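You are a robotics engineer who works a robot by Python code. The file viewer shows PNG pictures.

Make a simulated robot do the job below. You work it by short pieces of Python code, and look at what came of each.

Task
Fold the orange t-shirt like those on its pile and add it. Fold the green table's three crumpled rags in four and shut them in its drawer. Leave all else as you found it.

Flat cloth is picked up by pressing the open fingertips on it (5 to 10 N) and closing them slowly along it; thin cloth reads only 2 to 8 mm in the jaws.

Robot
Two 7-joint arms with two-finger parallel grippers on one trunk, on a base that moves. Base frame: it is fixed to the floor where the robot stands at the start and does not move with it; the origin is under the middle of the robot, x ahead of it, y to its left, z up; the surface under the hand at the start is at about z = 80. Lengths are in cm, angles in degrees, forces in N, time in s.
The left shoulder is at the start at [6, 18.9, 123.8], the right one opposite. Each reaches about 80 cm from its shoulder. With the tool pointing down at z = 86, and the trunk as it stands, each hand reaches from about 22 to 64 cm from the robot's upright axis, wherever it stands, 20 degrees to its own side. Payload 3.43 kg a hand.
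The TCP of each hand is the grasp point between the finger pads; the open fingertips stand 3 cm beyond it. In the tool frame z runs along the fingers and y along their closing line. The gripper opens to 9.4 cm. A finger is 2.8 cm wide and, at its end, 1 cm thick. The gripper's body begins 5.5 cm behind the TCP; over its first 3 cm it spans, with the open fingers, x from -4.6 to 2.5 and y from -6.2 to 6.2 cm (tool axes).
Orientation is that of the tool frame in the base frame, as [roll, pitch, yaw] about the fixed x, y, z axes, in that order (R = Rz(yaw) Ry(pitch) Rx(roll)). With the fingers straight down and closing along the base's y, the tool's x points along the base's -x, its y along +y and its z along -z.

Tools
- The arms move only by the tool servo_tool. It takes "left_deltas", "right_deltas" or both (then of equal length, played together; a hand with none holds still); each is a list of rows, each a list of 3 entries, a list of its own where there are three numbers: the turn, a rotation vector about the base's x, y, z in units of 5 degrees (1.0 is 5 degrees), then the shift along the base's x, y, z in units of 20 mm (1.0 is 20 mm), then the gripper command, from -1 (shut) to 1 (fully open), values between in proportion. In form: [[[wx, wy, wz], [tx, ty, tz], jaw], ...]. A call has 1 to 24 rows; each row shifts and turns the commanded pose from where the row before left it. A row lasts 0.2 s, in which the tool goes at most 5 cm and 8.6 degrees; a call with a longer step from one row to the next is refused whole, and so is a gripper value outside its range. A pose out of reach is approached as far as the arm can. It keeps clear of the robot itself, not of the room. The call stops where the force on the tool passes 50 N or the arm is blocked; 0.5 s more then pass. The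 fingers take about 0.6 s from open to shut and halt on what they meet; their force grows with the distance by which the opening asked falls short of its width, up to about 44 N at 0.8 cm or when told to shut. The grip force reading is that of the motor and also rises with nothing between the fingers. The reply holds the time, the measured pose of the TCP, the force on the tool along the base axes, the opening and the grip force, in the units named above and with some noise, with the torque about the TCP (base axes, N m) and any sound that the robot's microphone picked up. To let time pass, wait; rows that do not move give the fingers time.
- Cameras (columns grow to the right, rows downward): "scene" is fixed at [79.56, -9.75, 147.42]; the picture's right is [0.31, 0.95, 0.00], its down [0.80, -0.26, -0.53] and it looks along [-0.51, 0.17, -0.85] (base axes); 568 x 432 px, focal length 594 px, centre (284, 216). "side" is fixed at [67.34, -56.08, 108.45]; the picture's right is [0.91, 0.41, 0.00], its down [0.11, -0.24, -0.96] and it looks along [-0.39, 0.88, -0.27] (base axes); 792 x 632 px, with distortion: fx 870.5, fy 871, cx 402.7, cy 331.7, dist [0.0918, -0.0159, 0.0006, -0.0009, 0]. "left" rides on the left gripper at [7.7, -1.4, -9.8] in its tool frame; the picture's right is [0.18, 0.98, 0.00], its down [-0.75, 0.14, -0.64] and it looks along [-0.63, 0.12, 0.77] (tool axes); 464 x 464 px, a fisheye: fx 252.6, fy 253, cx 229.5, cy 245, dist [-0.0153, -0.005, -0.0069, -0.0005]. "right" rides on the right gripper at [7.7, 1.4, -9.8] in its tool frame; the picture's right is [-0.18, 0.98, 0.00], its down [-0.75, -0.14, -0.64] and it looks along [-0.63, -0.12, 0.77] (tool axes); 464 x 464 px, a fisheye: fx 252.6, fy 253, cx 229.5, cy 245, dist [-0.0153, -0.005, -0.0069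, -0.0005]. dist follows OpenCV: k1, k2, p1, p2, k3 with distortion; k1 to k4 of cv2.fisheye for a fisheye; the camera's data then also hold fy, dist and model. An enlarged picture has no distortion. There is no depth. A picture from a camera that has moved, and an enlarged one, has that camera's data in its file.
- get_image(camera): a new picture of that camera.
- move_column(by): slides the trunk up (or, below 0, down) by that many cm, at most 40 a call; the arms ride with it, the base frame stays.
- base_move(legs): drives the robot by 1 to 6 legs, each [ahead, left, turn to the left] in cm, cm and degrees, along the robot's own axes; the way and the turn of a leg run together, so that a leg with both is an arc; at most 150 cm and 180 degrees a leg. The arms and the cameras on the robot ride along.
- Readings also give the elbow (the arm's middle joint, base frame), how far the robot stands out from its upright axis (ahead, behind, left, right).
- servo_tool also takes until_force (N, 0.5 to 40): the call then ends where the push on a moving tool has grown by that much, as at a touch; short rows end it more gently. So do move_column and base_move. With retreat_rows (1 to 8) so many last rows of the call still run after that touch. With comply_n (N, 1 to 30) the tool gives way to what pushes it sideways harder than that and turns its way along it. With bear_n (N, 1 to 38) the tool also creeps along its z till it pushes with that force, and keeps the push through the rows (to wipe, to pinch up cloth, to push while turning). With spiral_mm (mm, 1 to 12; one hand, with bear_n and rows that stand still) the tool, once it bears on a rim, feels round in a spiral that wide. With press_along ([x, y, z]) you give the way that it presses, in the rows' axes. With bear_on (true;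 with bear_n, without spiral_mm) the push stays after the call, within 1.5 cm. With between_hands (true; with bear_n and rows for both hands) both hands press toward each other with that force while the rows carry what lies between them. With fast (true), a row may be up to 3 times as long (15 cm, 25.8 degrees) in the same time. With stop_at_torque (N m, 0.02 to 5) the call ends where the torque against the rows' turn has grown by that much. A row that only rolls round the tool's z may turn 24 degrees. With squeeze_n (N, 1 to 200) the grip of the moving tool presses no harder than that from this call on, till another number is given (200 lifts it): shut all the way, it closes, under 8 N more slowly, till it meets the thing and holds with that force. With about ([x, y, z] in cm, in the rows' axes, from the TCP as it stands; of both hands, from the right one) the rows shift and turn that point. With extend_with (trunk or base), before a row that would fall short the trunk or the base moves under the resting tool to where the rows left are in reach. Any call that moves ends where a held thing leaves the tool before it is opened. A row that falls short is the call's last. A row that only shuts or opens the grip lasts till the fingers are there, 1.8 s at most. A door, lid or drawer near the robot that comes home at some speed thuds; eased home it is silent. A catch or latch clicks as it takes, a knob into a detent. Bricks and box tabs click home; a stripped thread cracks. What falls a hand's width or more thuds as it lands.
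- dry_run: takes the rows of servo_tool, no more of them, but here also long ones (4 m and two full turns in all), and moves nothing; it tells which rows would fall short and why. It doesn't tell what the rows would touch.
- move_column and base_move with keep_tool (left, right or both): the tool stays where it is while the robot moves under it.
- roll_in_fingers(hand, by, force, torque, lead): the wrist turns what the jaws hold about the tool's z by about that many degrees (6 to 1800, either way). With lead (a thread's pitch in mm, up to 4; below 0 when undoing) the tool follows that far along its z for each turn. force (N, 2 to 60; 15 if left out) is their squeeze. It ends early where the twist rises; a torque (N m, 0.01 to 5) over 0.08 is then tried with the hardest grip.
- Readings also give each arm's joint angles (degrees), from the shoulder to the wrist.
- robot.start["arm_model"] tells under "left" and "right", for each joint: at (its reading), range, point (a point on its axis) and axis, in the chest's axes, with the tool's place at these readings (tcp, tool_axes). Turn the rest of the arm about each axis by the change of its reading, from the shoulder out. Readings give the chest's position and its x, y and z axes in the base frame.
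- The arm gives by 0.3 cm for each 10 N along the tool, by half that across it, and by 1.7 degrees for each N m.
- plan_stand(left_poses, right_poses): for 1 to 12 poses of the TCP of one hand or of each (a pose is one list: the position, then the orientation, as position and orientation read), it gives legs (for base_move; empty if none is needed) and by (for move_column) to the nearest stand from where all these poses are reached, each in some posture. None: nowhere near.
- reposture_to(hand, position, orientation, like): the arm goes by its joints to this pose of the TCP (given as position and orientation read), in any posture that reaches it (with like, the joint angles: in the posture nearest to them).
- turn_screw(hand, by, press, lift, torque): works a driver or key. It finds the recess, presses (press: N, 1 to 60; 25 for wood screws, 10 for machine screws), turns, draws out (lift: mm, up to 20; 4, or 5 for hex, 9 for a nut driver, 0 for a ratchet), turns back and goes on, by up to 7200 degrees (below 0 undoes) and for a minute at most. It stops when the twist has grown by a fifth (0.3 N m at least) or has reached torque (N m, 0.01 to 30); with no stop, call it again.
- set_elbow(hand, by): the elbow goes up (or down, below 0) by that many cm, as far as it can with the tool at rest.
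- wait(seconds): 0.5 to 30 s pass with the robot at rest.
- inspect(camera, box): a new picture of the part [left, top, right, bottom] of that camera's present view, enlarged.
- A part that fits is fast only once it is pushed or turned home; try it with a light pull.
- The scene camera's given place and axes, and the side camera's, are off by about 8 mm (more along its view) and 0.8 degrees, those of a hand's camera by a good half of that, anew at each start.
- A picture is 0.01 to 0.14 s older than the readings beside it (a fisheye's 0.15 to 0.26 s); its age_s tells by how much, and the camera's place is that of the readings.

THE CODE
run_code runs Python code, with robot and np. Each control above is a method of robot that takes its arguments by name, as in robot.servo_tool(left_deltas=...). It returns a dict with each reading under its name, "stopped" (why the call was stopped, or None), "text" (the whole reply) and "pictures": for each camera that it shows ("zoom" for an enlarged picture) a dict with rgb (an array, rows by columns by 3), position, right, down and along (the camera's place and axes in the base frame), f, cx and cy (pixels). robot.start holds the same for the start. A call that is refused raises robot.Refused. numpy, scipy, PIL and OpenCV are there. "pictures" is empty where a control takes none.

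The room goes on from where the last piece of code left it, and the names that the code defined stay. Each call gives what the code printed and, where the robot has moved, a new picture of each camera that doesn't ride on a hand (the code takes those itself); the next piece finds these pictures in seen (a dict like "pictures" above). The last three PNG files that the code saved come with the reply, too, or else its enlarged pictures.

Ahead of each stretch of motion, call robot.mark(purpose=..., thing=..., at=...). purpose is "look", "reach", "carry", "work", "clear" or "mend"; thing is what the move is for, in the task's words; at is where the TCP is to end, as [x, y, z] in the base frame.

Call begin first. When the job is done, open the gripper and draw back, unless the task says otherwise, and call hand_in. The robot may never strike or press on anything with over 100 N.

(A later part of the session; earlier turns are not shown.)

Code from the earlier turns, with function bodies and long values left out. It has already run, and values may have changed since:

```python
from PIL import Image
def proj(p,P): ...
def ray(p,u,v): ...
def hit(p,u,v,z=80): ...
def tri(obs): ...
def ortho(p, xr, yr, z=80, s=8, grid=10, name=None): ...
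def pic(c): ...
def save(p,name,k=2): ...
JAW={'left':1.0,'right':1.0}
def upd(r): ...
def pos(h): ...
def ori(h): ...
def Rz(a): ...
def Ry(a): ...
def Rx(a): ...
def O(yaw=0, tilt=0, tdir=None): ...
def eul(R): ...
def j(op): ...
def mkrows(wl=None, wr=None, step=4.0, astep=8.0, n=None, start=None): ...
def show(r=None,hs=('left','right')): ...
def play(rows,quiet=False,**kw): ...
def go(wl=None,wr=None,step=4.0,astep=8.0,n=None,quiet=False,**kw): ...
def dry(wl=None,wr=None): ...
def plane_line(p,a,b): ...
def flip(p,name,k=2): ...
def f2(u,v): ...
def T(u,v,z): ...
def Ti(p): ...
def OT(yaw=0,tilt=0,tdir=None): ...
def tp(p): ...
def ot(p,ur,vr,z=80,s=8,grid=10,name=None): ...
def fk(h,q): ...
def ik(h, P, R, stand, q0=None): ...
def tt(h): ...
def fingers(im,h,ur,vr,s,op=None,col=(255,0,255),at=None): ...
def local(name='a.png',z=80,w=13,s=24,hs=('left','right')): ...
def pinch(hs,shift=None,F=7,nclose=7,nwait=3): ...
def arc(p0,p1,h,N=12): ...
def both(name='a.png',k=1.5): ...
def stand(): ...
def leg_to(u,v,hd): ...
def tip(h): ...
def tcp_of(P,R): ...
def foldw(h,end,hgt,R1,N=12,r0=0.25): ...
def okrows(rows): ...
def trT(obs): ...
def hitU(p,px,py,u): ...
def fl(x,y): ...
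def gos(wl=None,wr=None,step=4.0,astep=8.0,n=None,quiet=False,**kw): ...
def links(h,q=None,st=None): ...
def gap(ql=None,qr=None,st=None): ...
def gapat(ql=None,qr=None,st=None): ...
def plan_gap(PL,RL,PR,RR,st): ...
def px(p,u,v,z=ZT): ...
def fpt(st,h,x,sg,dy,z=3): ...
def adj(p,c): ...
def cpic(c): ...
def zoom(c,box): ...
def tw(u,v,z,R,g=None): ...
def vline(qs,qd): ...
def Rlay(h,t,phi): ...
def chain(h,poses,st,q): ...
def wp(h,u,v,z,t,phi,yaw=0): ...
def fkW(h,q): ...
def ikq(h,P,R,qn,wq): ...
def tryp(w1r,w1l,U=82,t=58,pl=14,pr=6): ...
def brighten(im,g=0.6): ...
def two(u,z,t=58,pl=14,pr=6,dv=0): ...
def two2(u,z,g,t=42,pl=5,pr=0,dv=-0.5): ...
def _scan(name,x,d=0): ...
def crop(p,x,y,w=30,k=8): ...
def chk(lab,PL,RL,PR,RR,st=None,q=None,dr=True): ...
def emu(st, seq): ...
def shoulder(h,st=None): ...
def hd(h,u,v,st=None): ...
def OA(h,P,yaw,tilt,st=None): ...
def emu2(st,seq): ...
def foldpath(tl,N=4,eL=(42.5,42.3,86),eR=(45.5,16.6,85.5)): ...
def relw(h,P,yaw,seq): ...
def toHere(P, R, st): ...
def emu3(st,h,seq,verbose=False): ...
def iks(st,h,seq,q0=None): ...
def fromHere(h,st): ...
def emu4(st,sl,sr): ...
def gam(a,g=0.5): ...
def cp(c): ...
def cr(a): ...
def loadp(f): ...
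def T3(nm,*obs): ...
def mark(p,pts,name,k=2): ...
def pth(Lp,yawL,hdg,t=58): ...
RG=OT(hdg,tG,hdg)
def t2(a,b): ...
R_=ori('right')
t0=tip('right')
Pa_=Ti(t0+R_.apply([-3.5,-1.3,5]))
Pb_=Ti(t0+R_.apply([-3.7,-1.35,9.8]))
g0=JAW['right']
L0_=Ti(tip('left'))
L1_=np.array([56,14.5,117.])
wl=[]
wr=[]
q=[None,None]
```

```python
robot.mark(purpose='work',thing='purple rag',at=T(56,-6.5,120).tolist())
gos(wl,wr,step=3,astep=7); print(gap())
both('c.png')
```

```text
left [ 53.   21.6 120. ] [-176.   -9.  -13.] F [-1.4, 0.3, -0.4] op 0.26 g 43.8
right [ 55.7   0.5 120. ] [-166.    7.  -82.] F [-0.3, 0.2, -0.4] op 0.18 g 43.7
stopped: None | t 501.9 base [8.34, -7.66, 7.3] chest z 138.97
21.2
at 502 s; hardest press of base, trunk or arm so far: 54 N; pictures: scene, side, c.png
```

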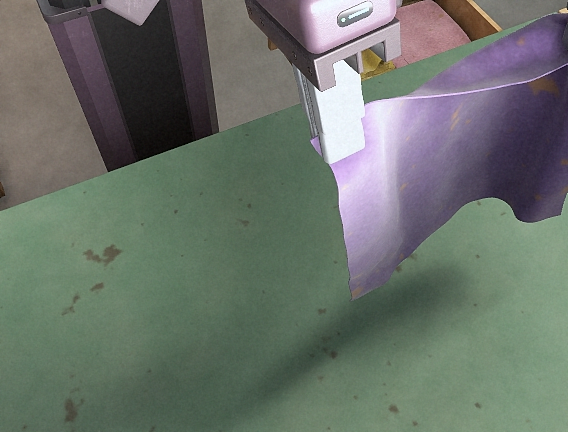

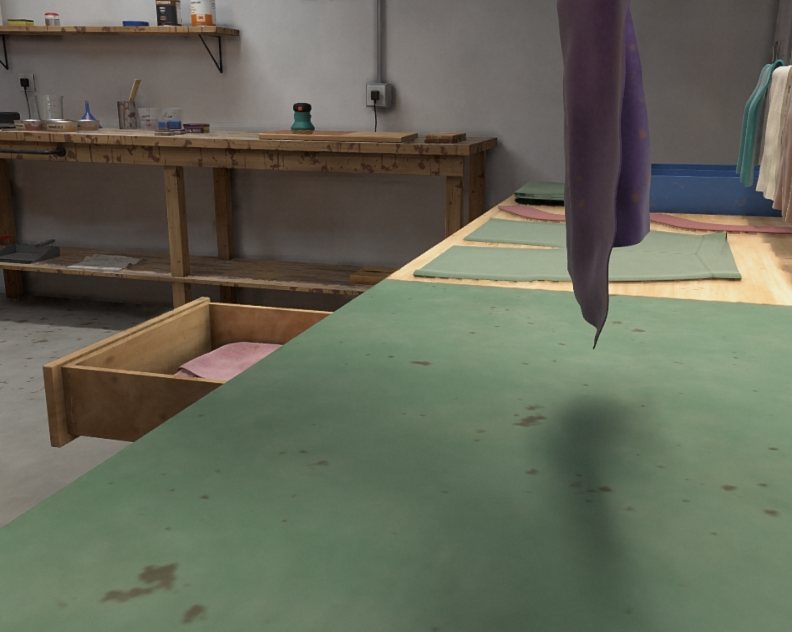

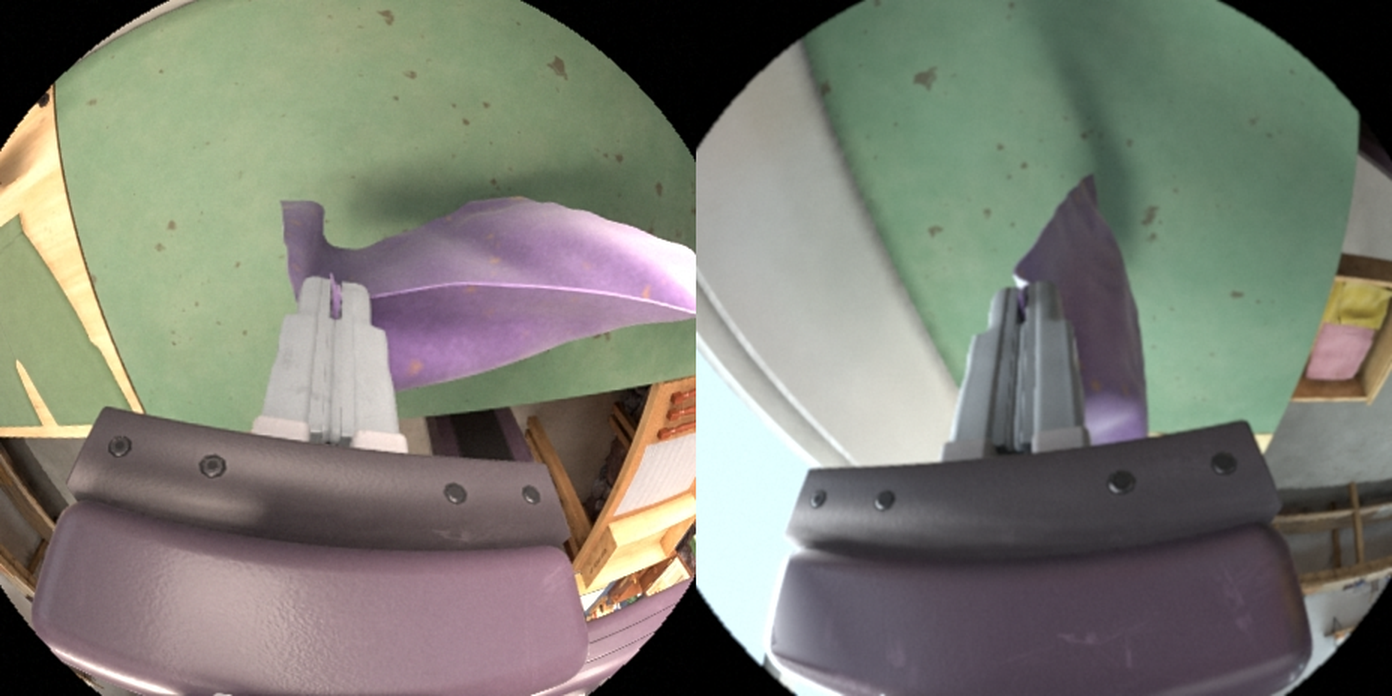

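```python
sc=cp('scene'); sd=cp('side')
XA,e=tri([(sc,353,299),(sd,595,348)]); print(Ti(XA),e,np.linalg.norm(XA-tip('right')))
vL,vR=14.5,-6.5; RLd=OT(172); RRd=OT(90)
seq=[((45,vL,120),OA('left',(45,vL),166,4),(45,vR,120),OA('right',(45,vR),90,6)),((36,vL,122),RLd,(36,vR,122),RRd)]
print(emu2(stand()[:2],seq))
path=[(36,106),(40,103),(50,95),(58,87),(62,83),(65,81.3)]
st=stand().copy(); st[3]-=16
seq2=[((u,vL,z),RLd,(u,vR,z),RRd) for u,z in path]
print(emu4(st,[((45,vL,104),OA('left',(45,vL),166,4))]+[(s[0],s[1]) for s in seq2],[((45,vR,104),OA('right',(45,vR),90,6))]+[(s[2],s[3]) for s in seq2]))
q=[None,None]
for s in seq2: chk('',*s,st=st,q=q)
```

```text
[56.39553771 -2.39039947 89.8755873 ] [0.12074603613485735, 0.12074603613485323] 27.486470698770066
every row is in reach
ok
 0.1 [ 11. -16.  43. 121.   0.  32. 161.] 0.0 [-43.  11.  20. 118.   0.  32. -48.] 21.0
 0.0 [  9.  -5.  45. 112.   0.  28. 163.] 0.0 [-38.  19.  19. 112.   0.  30. -52.] 20.9
 1.0 [  7.  23.  41.  93.   2.  21. 163.] 0.0 [-30.  49.   2. 100.   0.  29. -60.] 20.7
 1.9 [  6.  47.  33.  74.   3.  21. 163.] 0.0 [-25.  71.  -1.  74.   0.  36. -65.] 21.0
 0.2 [  5.  66.  22.  56.  -1.  35. 168.] 0.0 [-24.  87.  -7.  57.   0.  44. -67.] 20.5
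 0.1 [  5.  77.  15.  46.   0.  42. 167.] 0.4 [-22.  99. -12.  39.   0.  53. -68.] 21.3
at 503 s; hardest press of base, trunk or arm so far: 54 N; pictures: scene, side
```

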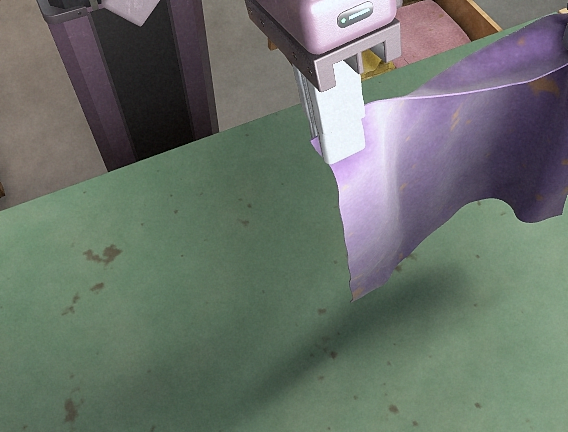

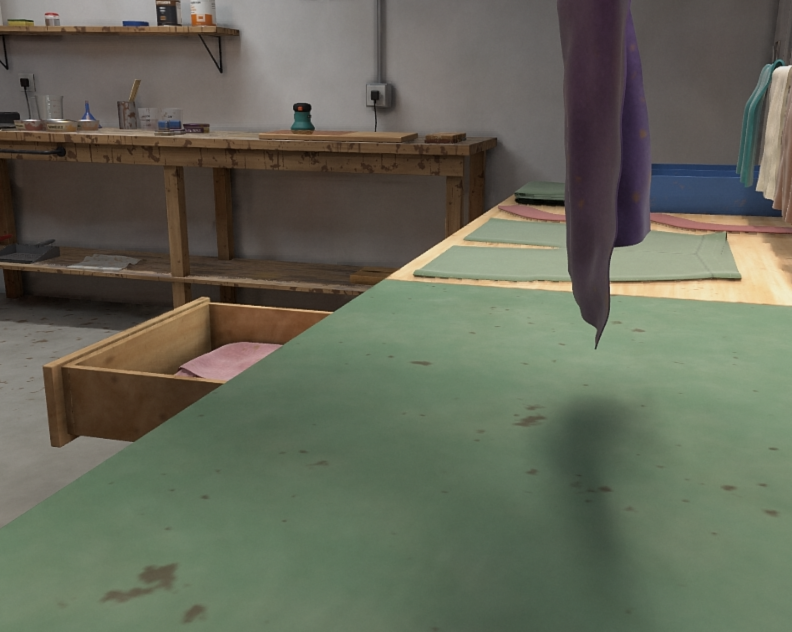

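```python
robot.mark(purpose='work',thing='purple rag',at=T(64.5,vR,84.5).tolist())
wl=[tw(45,vL,119.5,OA('left',(45,vL),166,4),-1),tw(35,vL,121.5,RLd,-1)]
wr=[tw(45,vR,121,OA('right',(45,vR),90,6),-1),tw(35,vR,124,RRd,-1)]
gos(wl,wr,step=2.2)
r=upd(robot.move_column(by=-15)); show(r); print(Ti(tip('left')),Ti(tip('right')),gap())
both('c.png')
```

```text
left [ 32.8  18.9 124.5] [180.   0.  -1.] F [-1.0, -0.1, -0.1] op 0.26 g 43.7
right [ 35.6  -1.9 127. ] [-180.   -0.  -83.] F [-0.2, 0.6, -0.7] op 0.18 g 44.0
stopped: None | t 505.8 base [8.34, -7.66, 7.3] chest z 139.2
left [ 32.8  18.9 109.6] [180.   0.  -1.] F [-1.3, -0.2, -0.4] op 0.26 g 44.1
right [ 35.5  -1.9 112.1] [-180.   -0.  -83.] F [-0.2, 0.4, -0.4] op 0.18 g 44.4
stopped: None | t 508.2 base [8.34, -7.66, 7.3] chest z 124.22
[ 34.96527174  14.41426059 106.58000914] [ 34.98718456  -6.54174545 109.07003655] 20.7
at 508 s; hardest press of base, trunk or arm so far: 54 N; pictures: scene, side, c.png
```

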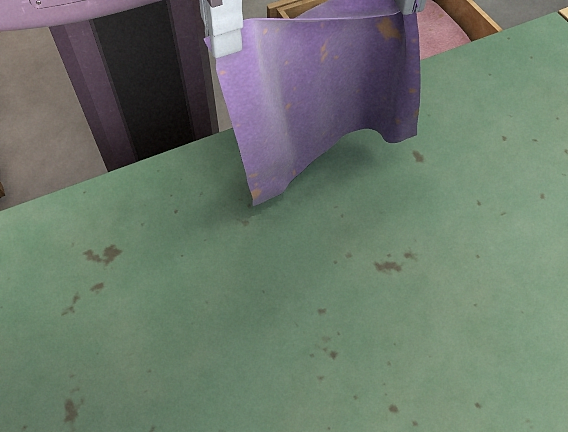

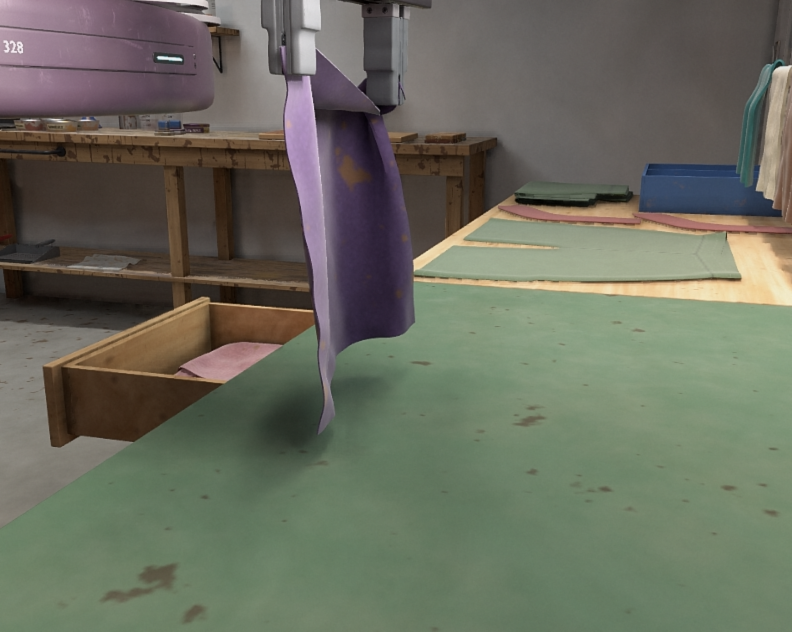

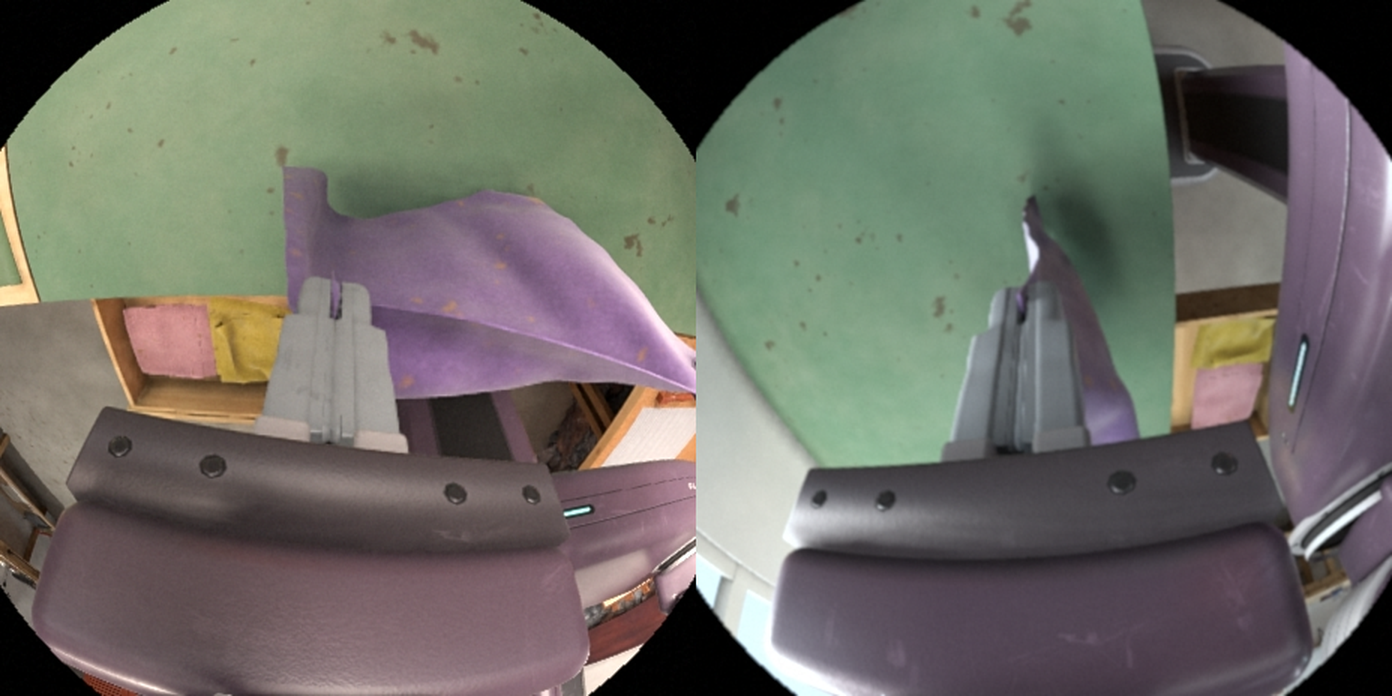

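```python
pr_=[(36.5,106.5),(40,103.5),(47,98.5),(55,91)]
plf=[(36.5,102.8),(40,100.0),(46.3,95.5),(53.5,89)]
wl=[tw(u,vL,z_,RLd,-1) for u,z_ in plf]; wr=[tw(u,vR,z_,RRd,-1) for u,z_ in pr_]
gos(wl,wr,step=2)
both('c.png'); save(zoom('scene',[230,60,520,320]),'a.png',1.8)
```

```text
left [51.2 21.4 91.9] [-180.   -0.   -0.] F [-1.4, 0.0, -0.4] op 0.26 g 44.2
right [55.4  0.7 93.8] [180.  -0. -82.] F [-0.6, 0.1, -0.9] op 0.18 g 44.1
stopped: None | t 515.0 base [8.34, -7.66, 7.3] chest z 124.6
at 515 s; hardest press of base, trunk or arm so far: 54 N; pictures: scene, side, c.png, a.png
```

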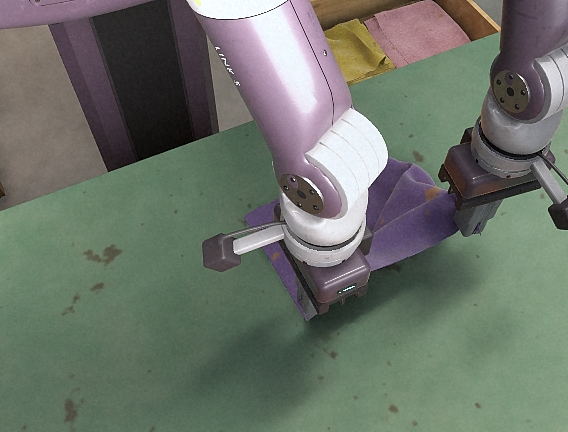

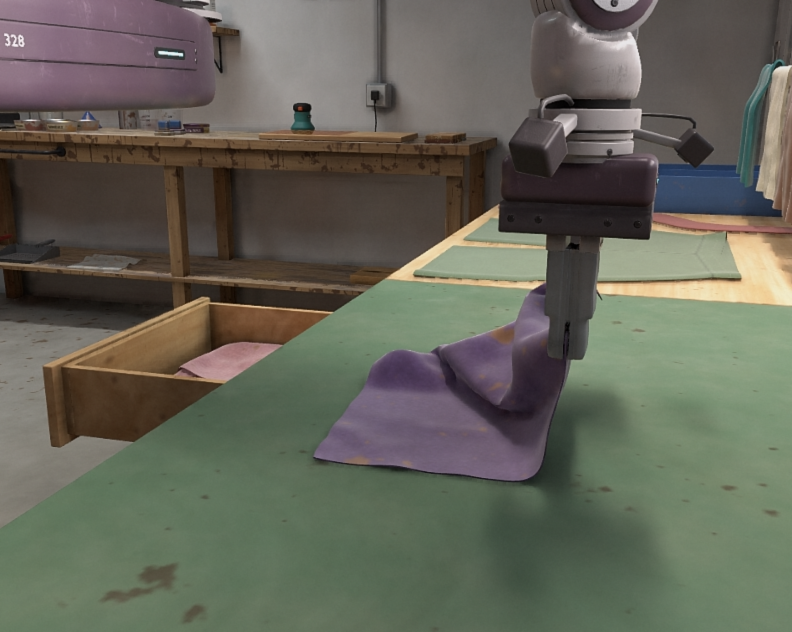

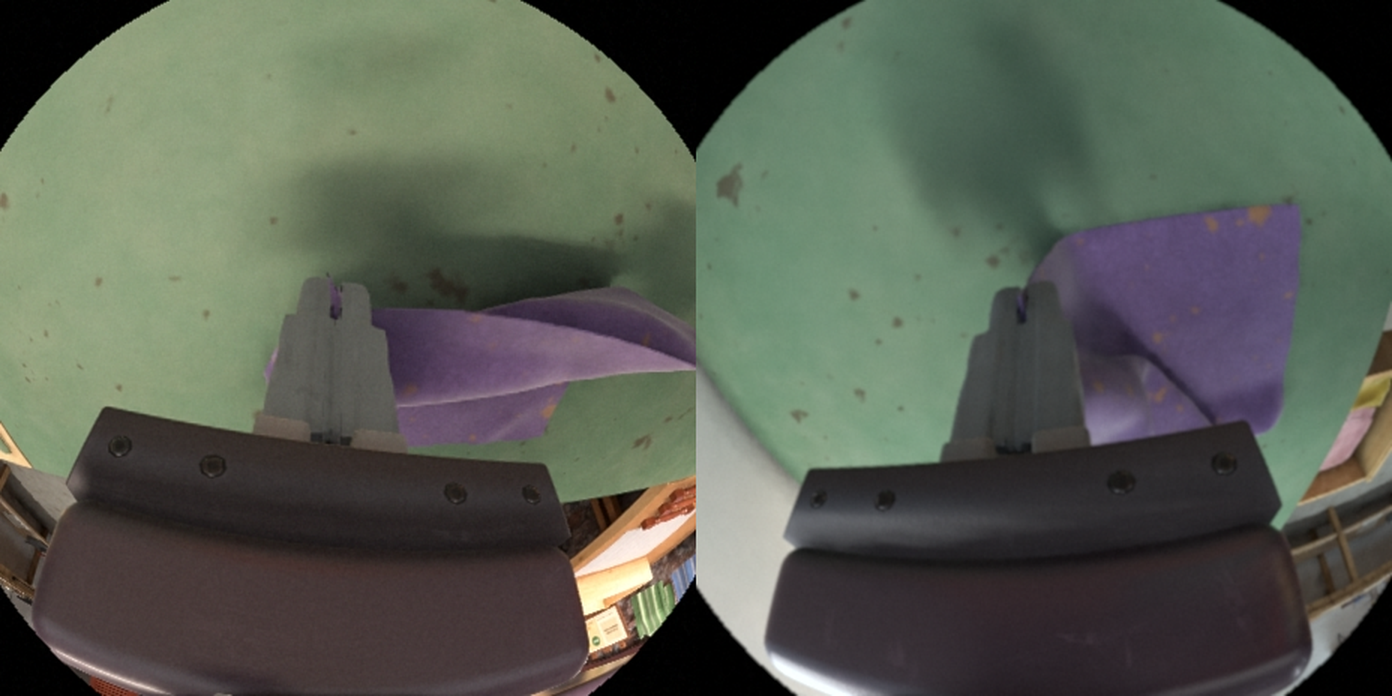

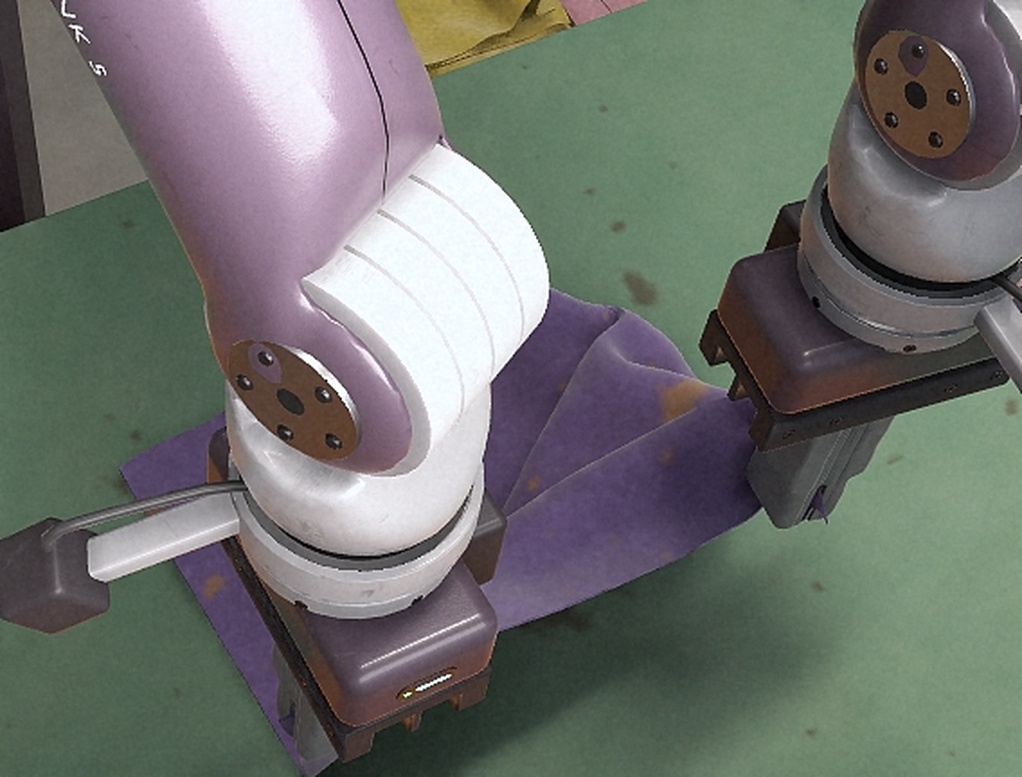

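```python
wl=[tw(59,vL,88.8,OA('left',(59,vL),172,4),-1),tw(64,vL,87.5,OA('left',(64,vL),172,8),-1)]
wr=[tw(60,vR,89.5,OA('right',(60,vR),90,5),-1),tw(64.5,vR,87.5,OA('right',(64.5,vR),90,10),-1)]
gos(wl,wr,step=2)
both('c.png'); save(zoom('side',[330,260,700,500]),'a.png',1.4)
```

```text
left [61.1 22.6 90.6] [-178.   -8.   -1.] F [-1.5, 0.1, -0.2] op 0.26 g 44.4
right [64.3  1.7 90.4] [-171.    4.  -82.] F [-0.5, 0.0, -0.5] op 0.18 g 43.8
stopped: None | t 516.9 base [8.34, -7.66, 7.3] chest z 124.6
at 517 s; hardest press of base, trunk or arm so far: 54 N; pictures: scene, side, c.png, a.png
```

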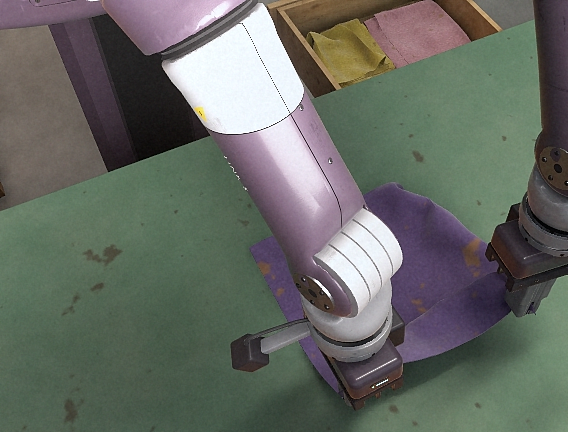

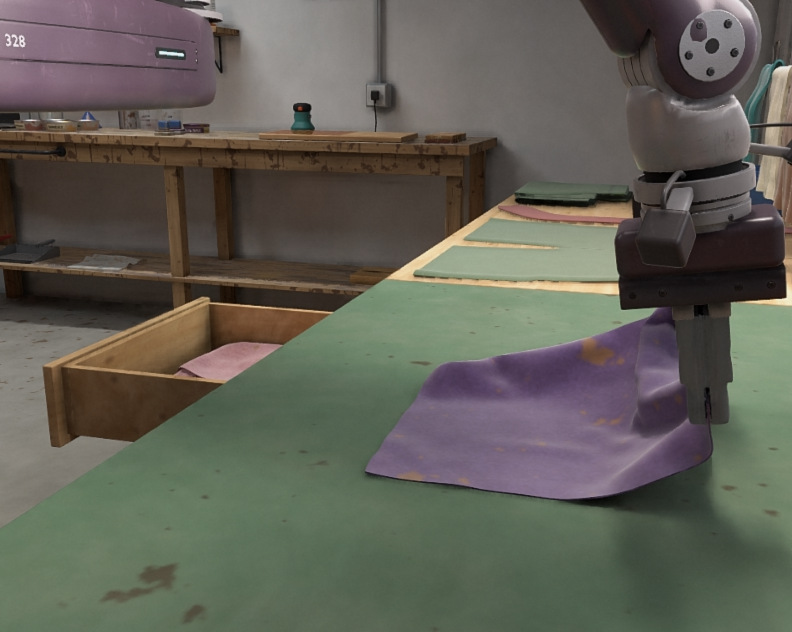

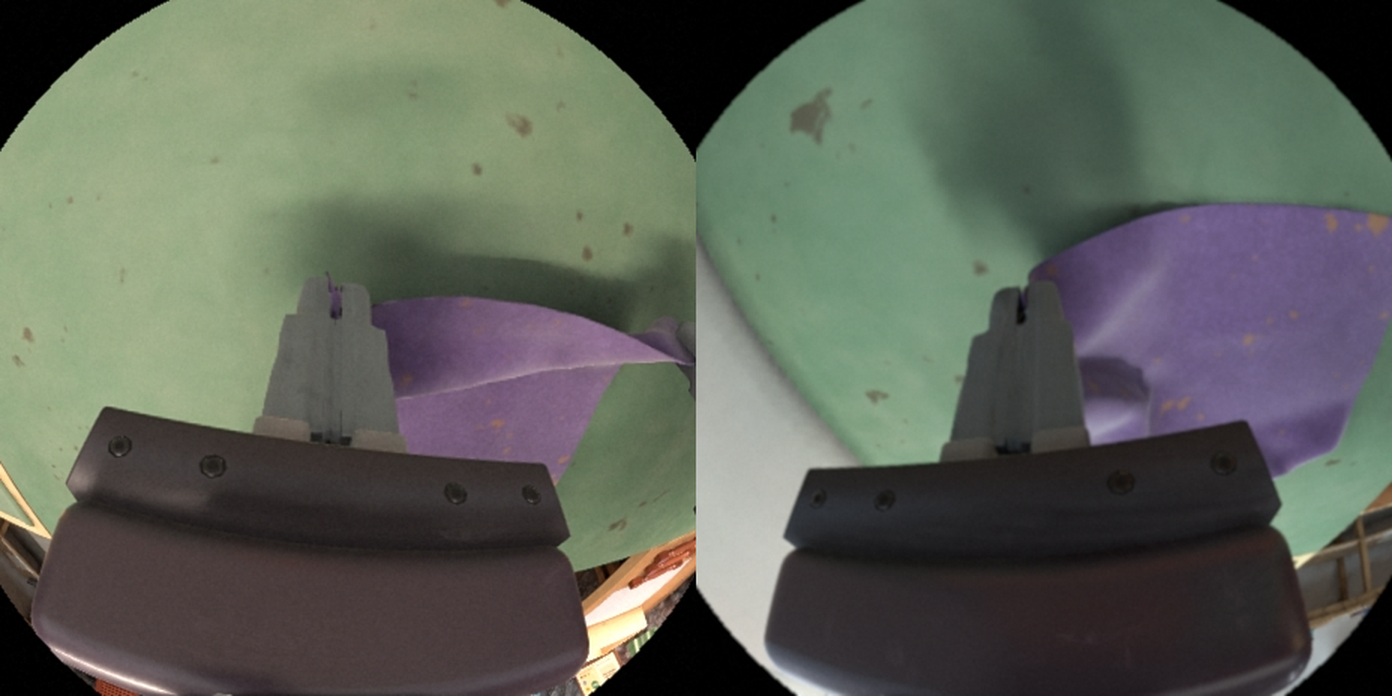

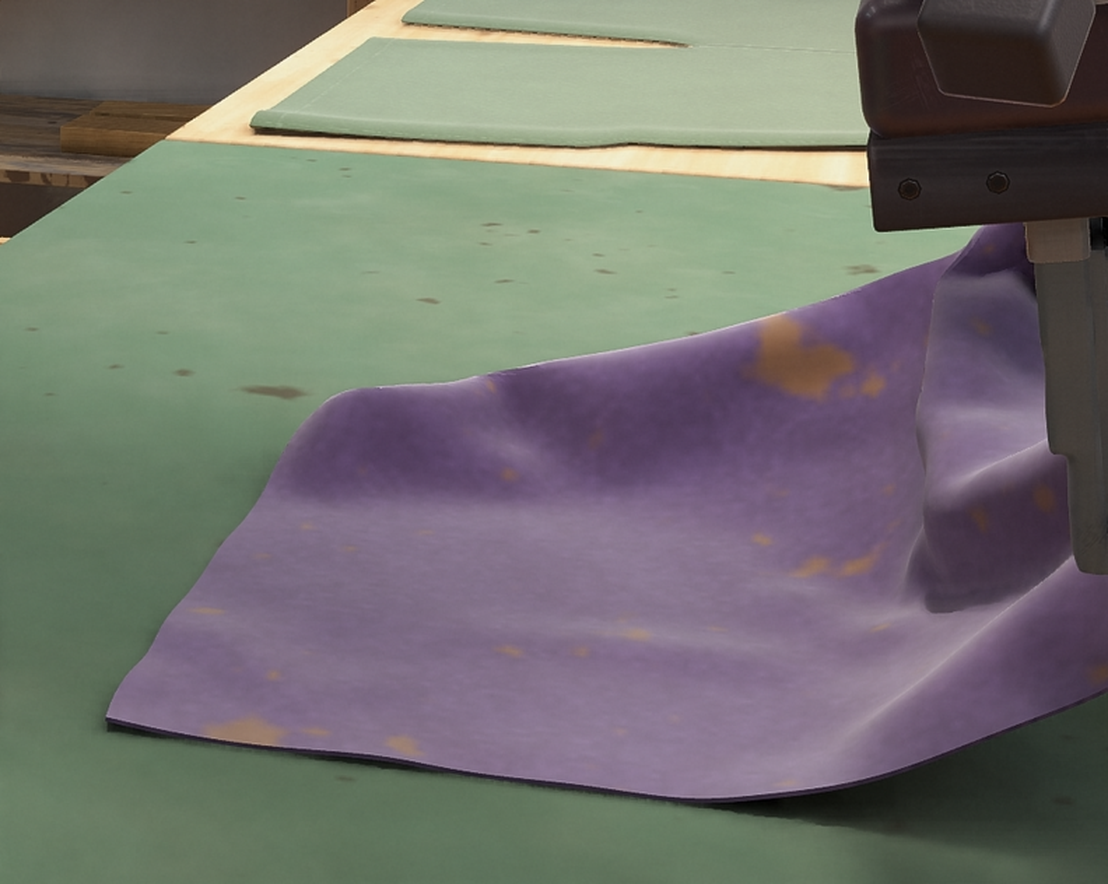

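```python
sc=cp('scene'); print('A',Ti(hit(sc,251,247,80.4)).round(1),'hem L',Ti(hit(sc,392,183,82)).round(1),'edge',Ti(hit(sc,455,215,82)).round(1))
Image.fromarray(ot(sc,(34,72),(-14,24),z=80.6,s=24,grid=2)).save('a.png')
wl=[tw(65,vL,83.5,OA('left',(65,vL),172,6),-1),tw(65.3,vL,81.0,OA('left',(65,vL),172,4),-1)]
wr=[tw(67,vR,84,OA('right',(67,vR),90,11),-1),tw(68,vR,81.2,OA('right',(68,vR),90,12),-1)]
print(okrows(mkrows(wl,wr,step=1.5)))
```

```text
A [40.6 -8.  80.4] hem L [40.7 13.  82. ] edge [48.7 17.8 82. ]
True
at 517 s; hardest press of base, trunk or arm so far: 54 N; pictures: scene, side, a.png
```

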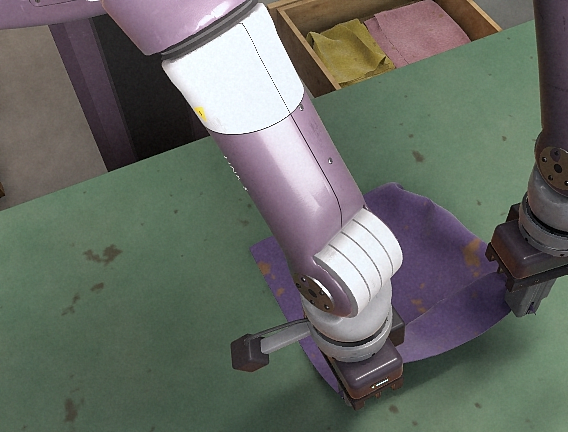

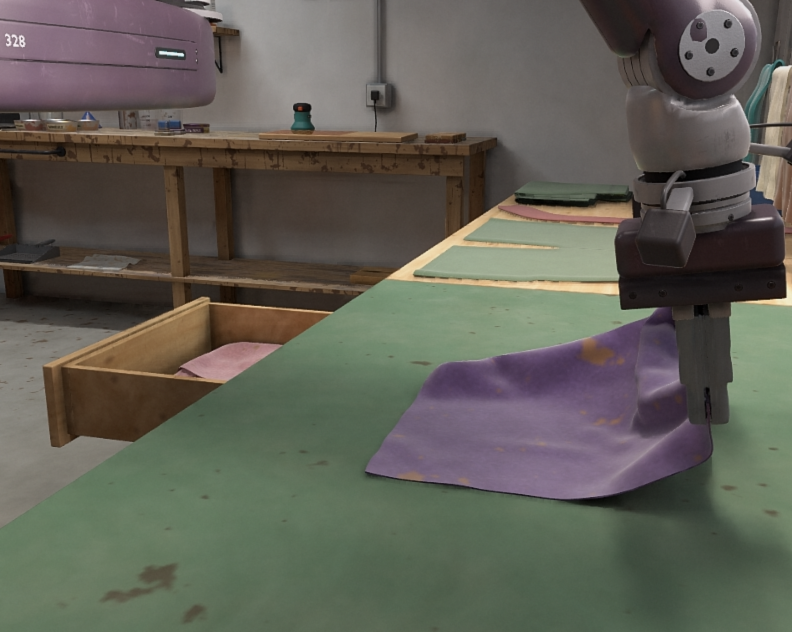

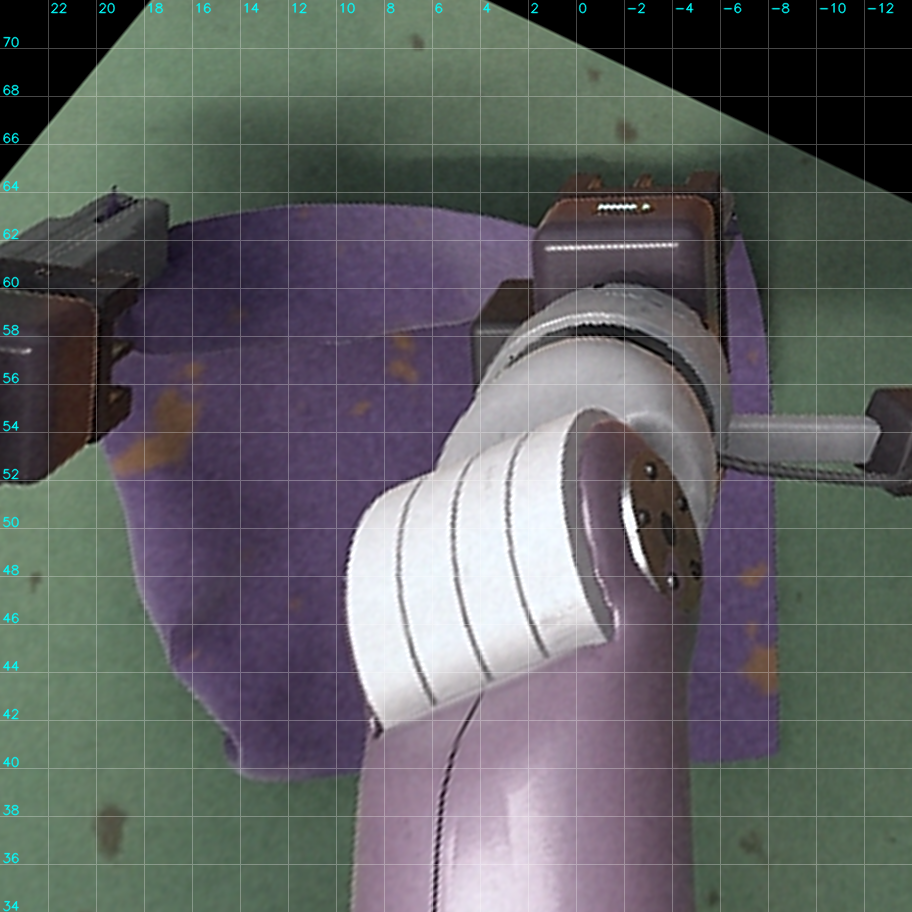

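```python
wl=[tw(66.3,vL,85.5,OA('left',(65,vL),172,6),-1),tw(65.5,vL,81.0,OA('left',(65,vL),172,4),-1)]
wr=[tw(68.3,vR,85.3,OA('right',(67,vR),90,12),-1),tw(67.8,vR,81.3,OA('right',(68,vR),90,12),-1)]
gos(wl,wr,step=1.5)
both('c.png'); save(zoom('side',[360,300,792,560]),'a.png',1.4)
```

```text
left [62.9 22.9 84. ] [-179.   -4.   -1.] F [-1.2, -0.2, 0.9] op 0.26 g 43.5
right [67.6  2.1 84.4] [-169.    4.  -82.] F [0.0, 0.3, 1.5] op 0.18 g 44.1
stopped: None | t 518.9 base [8.34, -7.66, 7.3] chest z 124.6
at 519 s; hardest press of base, trunk or arm so far: 54 N; pictures: scene, side, c.png, a.png
```

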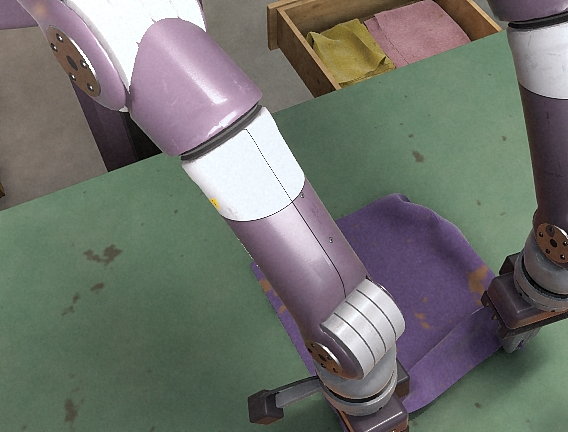

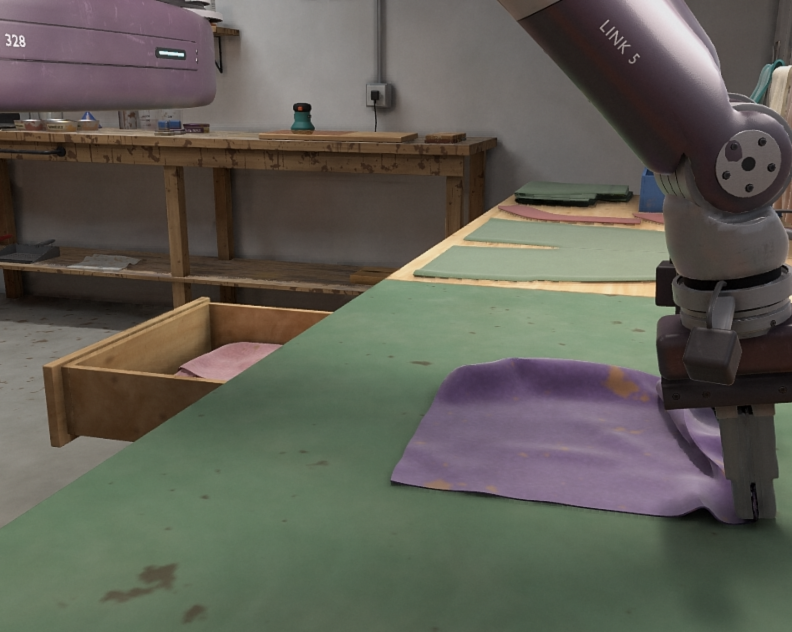

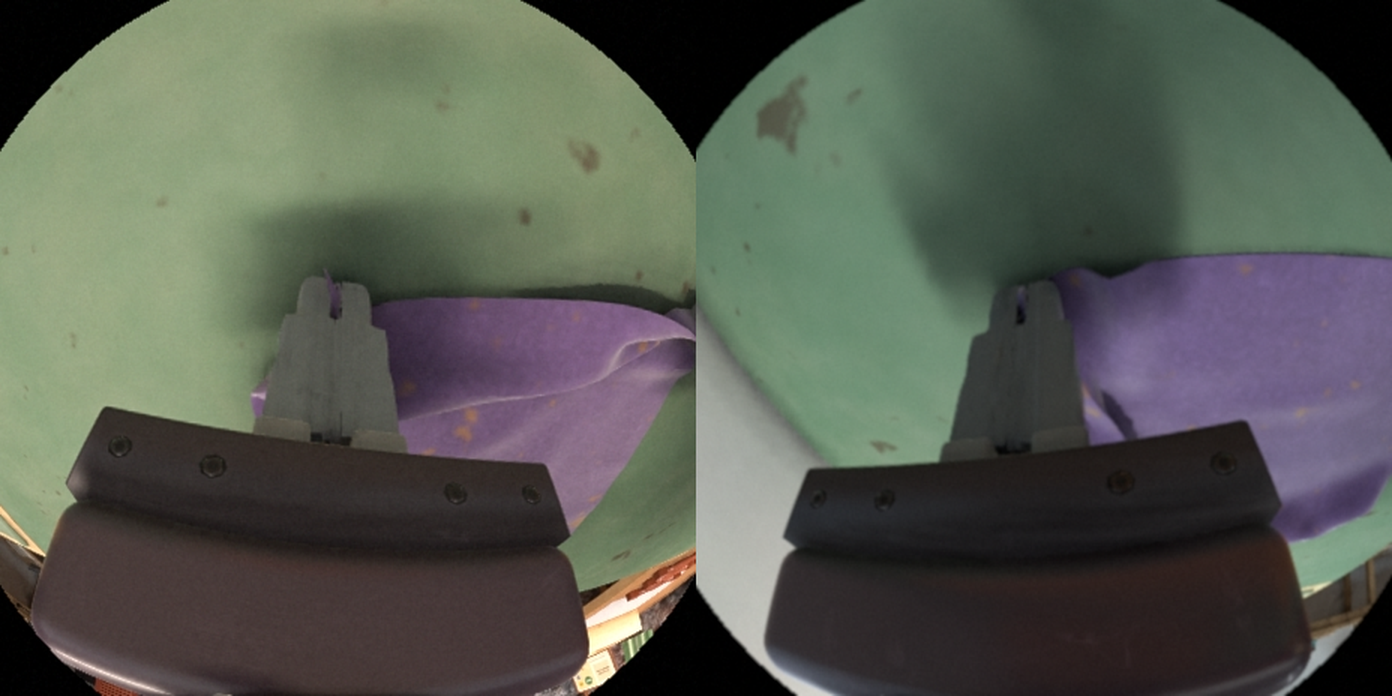

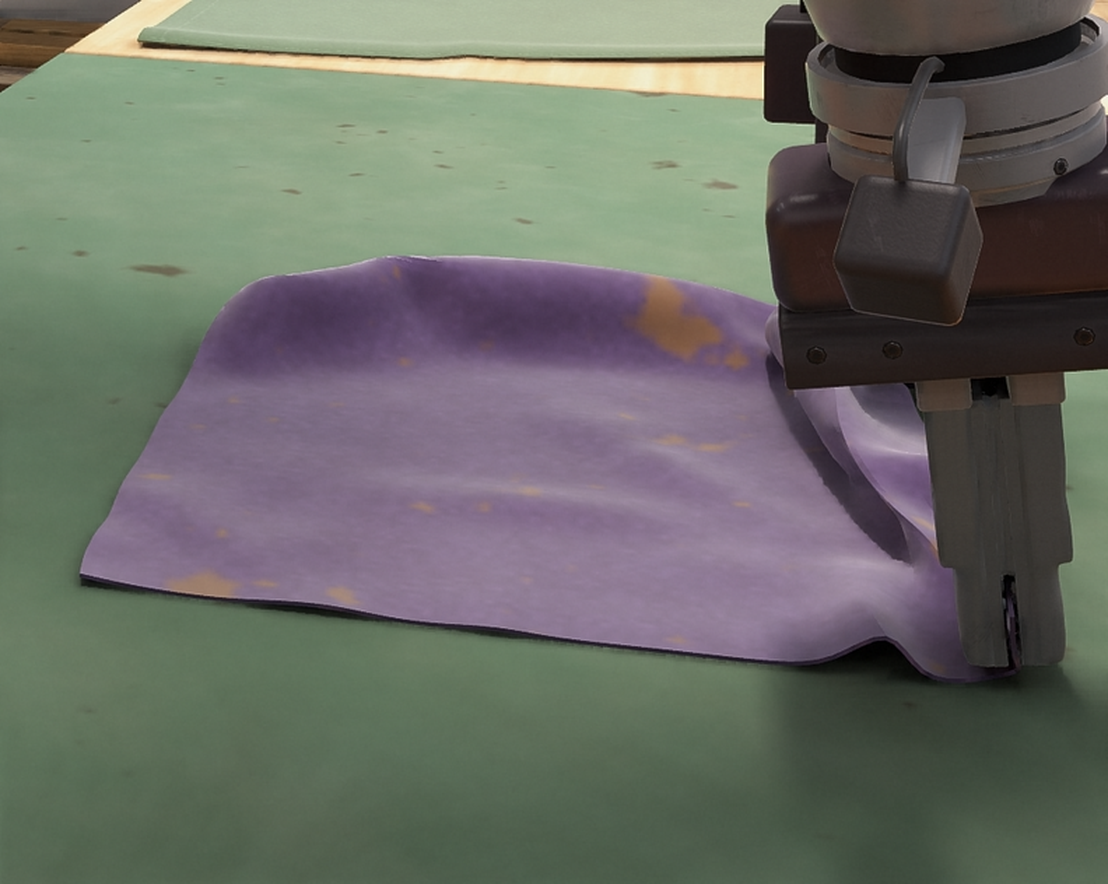

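```python
RLe=ori('left'); RRe=ori('right')
robot.mark(purpose='clear',thing='purple rag',at=T(58,vR,93).tolist())
wl=[tw(66.8,vL,81.0,RLe,-1),tw(66.8,vL+1.0,80.75,RLe,j(2.0)),tw(66.8,vL+2.3,80.75,RLe,j(4.6)),tw(66.8,vL+2.3,85,RLe,j(5))]
wr=[tw(69.3,vR,81.3,RRe,-1),tw(70.3,vR,81.1,RRe,j(2.0)),tw(72.6,vR,81.0,OA('right',(72,vR),90,16),j(2.6)),tw(72,vR,85,OA('right',(72,vR),90,17),j(3))]
gos(wl,wr,step=1.5,n=[1,3,3,2])
wl=[tw(58,19.5,92,OT(135),j(4.8))]; wr=[tw(58,-7,92,OT(90),j(4.8))]
gos(wl,wr,step=3)
both('c.png'); save(zoom('side',[360,300,792,560]),'a.png',1.4)
```

```text
right hand would fall short: row 6 (row 6: the arm is stretched; short by 0.7 cm and 1.0 degrees; another posture of the arm reaches the last pose; with extend_with the robot looks for a place from which the rows are in reach)
Traceback (most recent call last):
  File "code223", line 5, in <module>
    gos(wl,wr,step=1.5,n=[1,3,3,2])
    ~~~^^^^^^^^^^^^^^^^^^^^^^^^^^^^
  File "code42", line 5, in gos
    if not okrows(rows): raise RuntimeError('out of reach; not moved')
                         ^^^^^^^^^^^^^^^^^^^^^^^^^^^^^^^^^^^^^^^^^^^^^
RuntimeError: out of reach; not moved
at 519 s; hardest press of base, trunk or arm so far: 54 N; pictures: scene, side
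```

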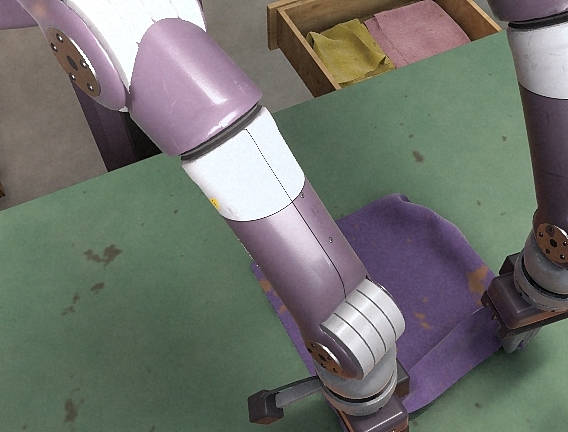

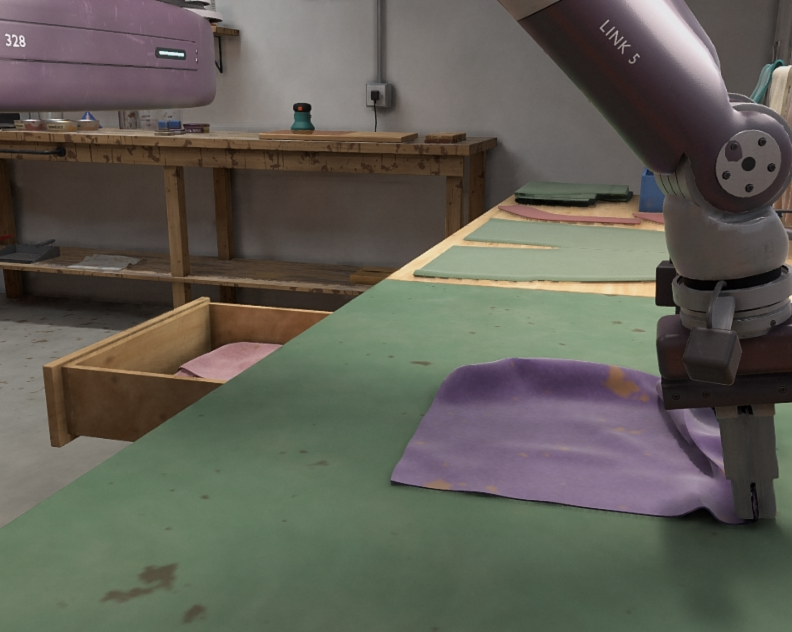

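```python
wl=[tw(66.8,vL,81.0,RLe,-1),tw(66.8,vL+1.0,80.75,RLe,j(2.0)),tw(66.8,vL+2.3,80.8,RLe,j(4.6)),tw(66.8,vL+2.3,85,RLe,j(5))]
wr=[tw(69.3,vR,81.35,OA('right',(70,vR),90,15),-1),tw(70.3,vR,81.4,OA('right',(70,vR),90,19),j(2.0)),tw(72.3,vR,81.5,OA('right',(72,vR),90,23),j(2.4)),tw(71.5,vR,85.5,OA('right',(72,vR),90,22),j(3))]
gos(wl,wr,step=1.5,n=[2,3,3,2])
wl=[tw(58,18,92,OT(110),j(4.8))]; wr=[tw(58,-6.5,92,OT(90),j(4.8))]
gos(wl,wr,step=3)
both('c.png'); save(zoom('side',[360,300,792,560]),'a.png',1.4)
```

```text
left [63.8 25.2 87.9] [-179.   -4.   -1.] F [-1.4, -0.1, -0.4] op 5.03 g 0.1
right [70.7  2.4 88.2] [-159.    7.  -81.] F [0.0, -0.1, 0.1] op 2.96 g 0.1
stopped: None | t 521.9 base [8.34, -7.66, 7.3] chest z 124.6
left [55.1 25.4 95.1] [-180.    0.  -62.] F [-1.0, 0.2, 0.2] op 4.74 g 0.1
right [58.3  1.1 95.1] [-180.    0.  -82.] F [-0.1, 0.1, -0.3] op 4.77 g 0.0
stopped: None | t 523.9 base [8.34, -7.66, 7.3] chest z 124.59
at 524 s; hardest press of base, trunk or arm so far: 54 N; pictures: scene, side, c.png, a.png
```

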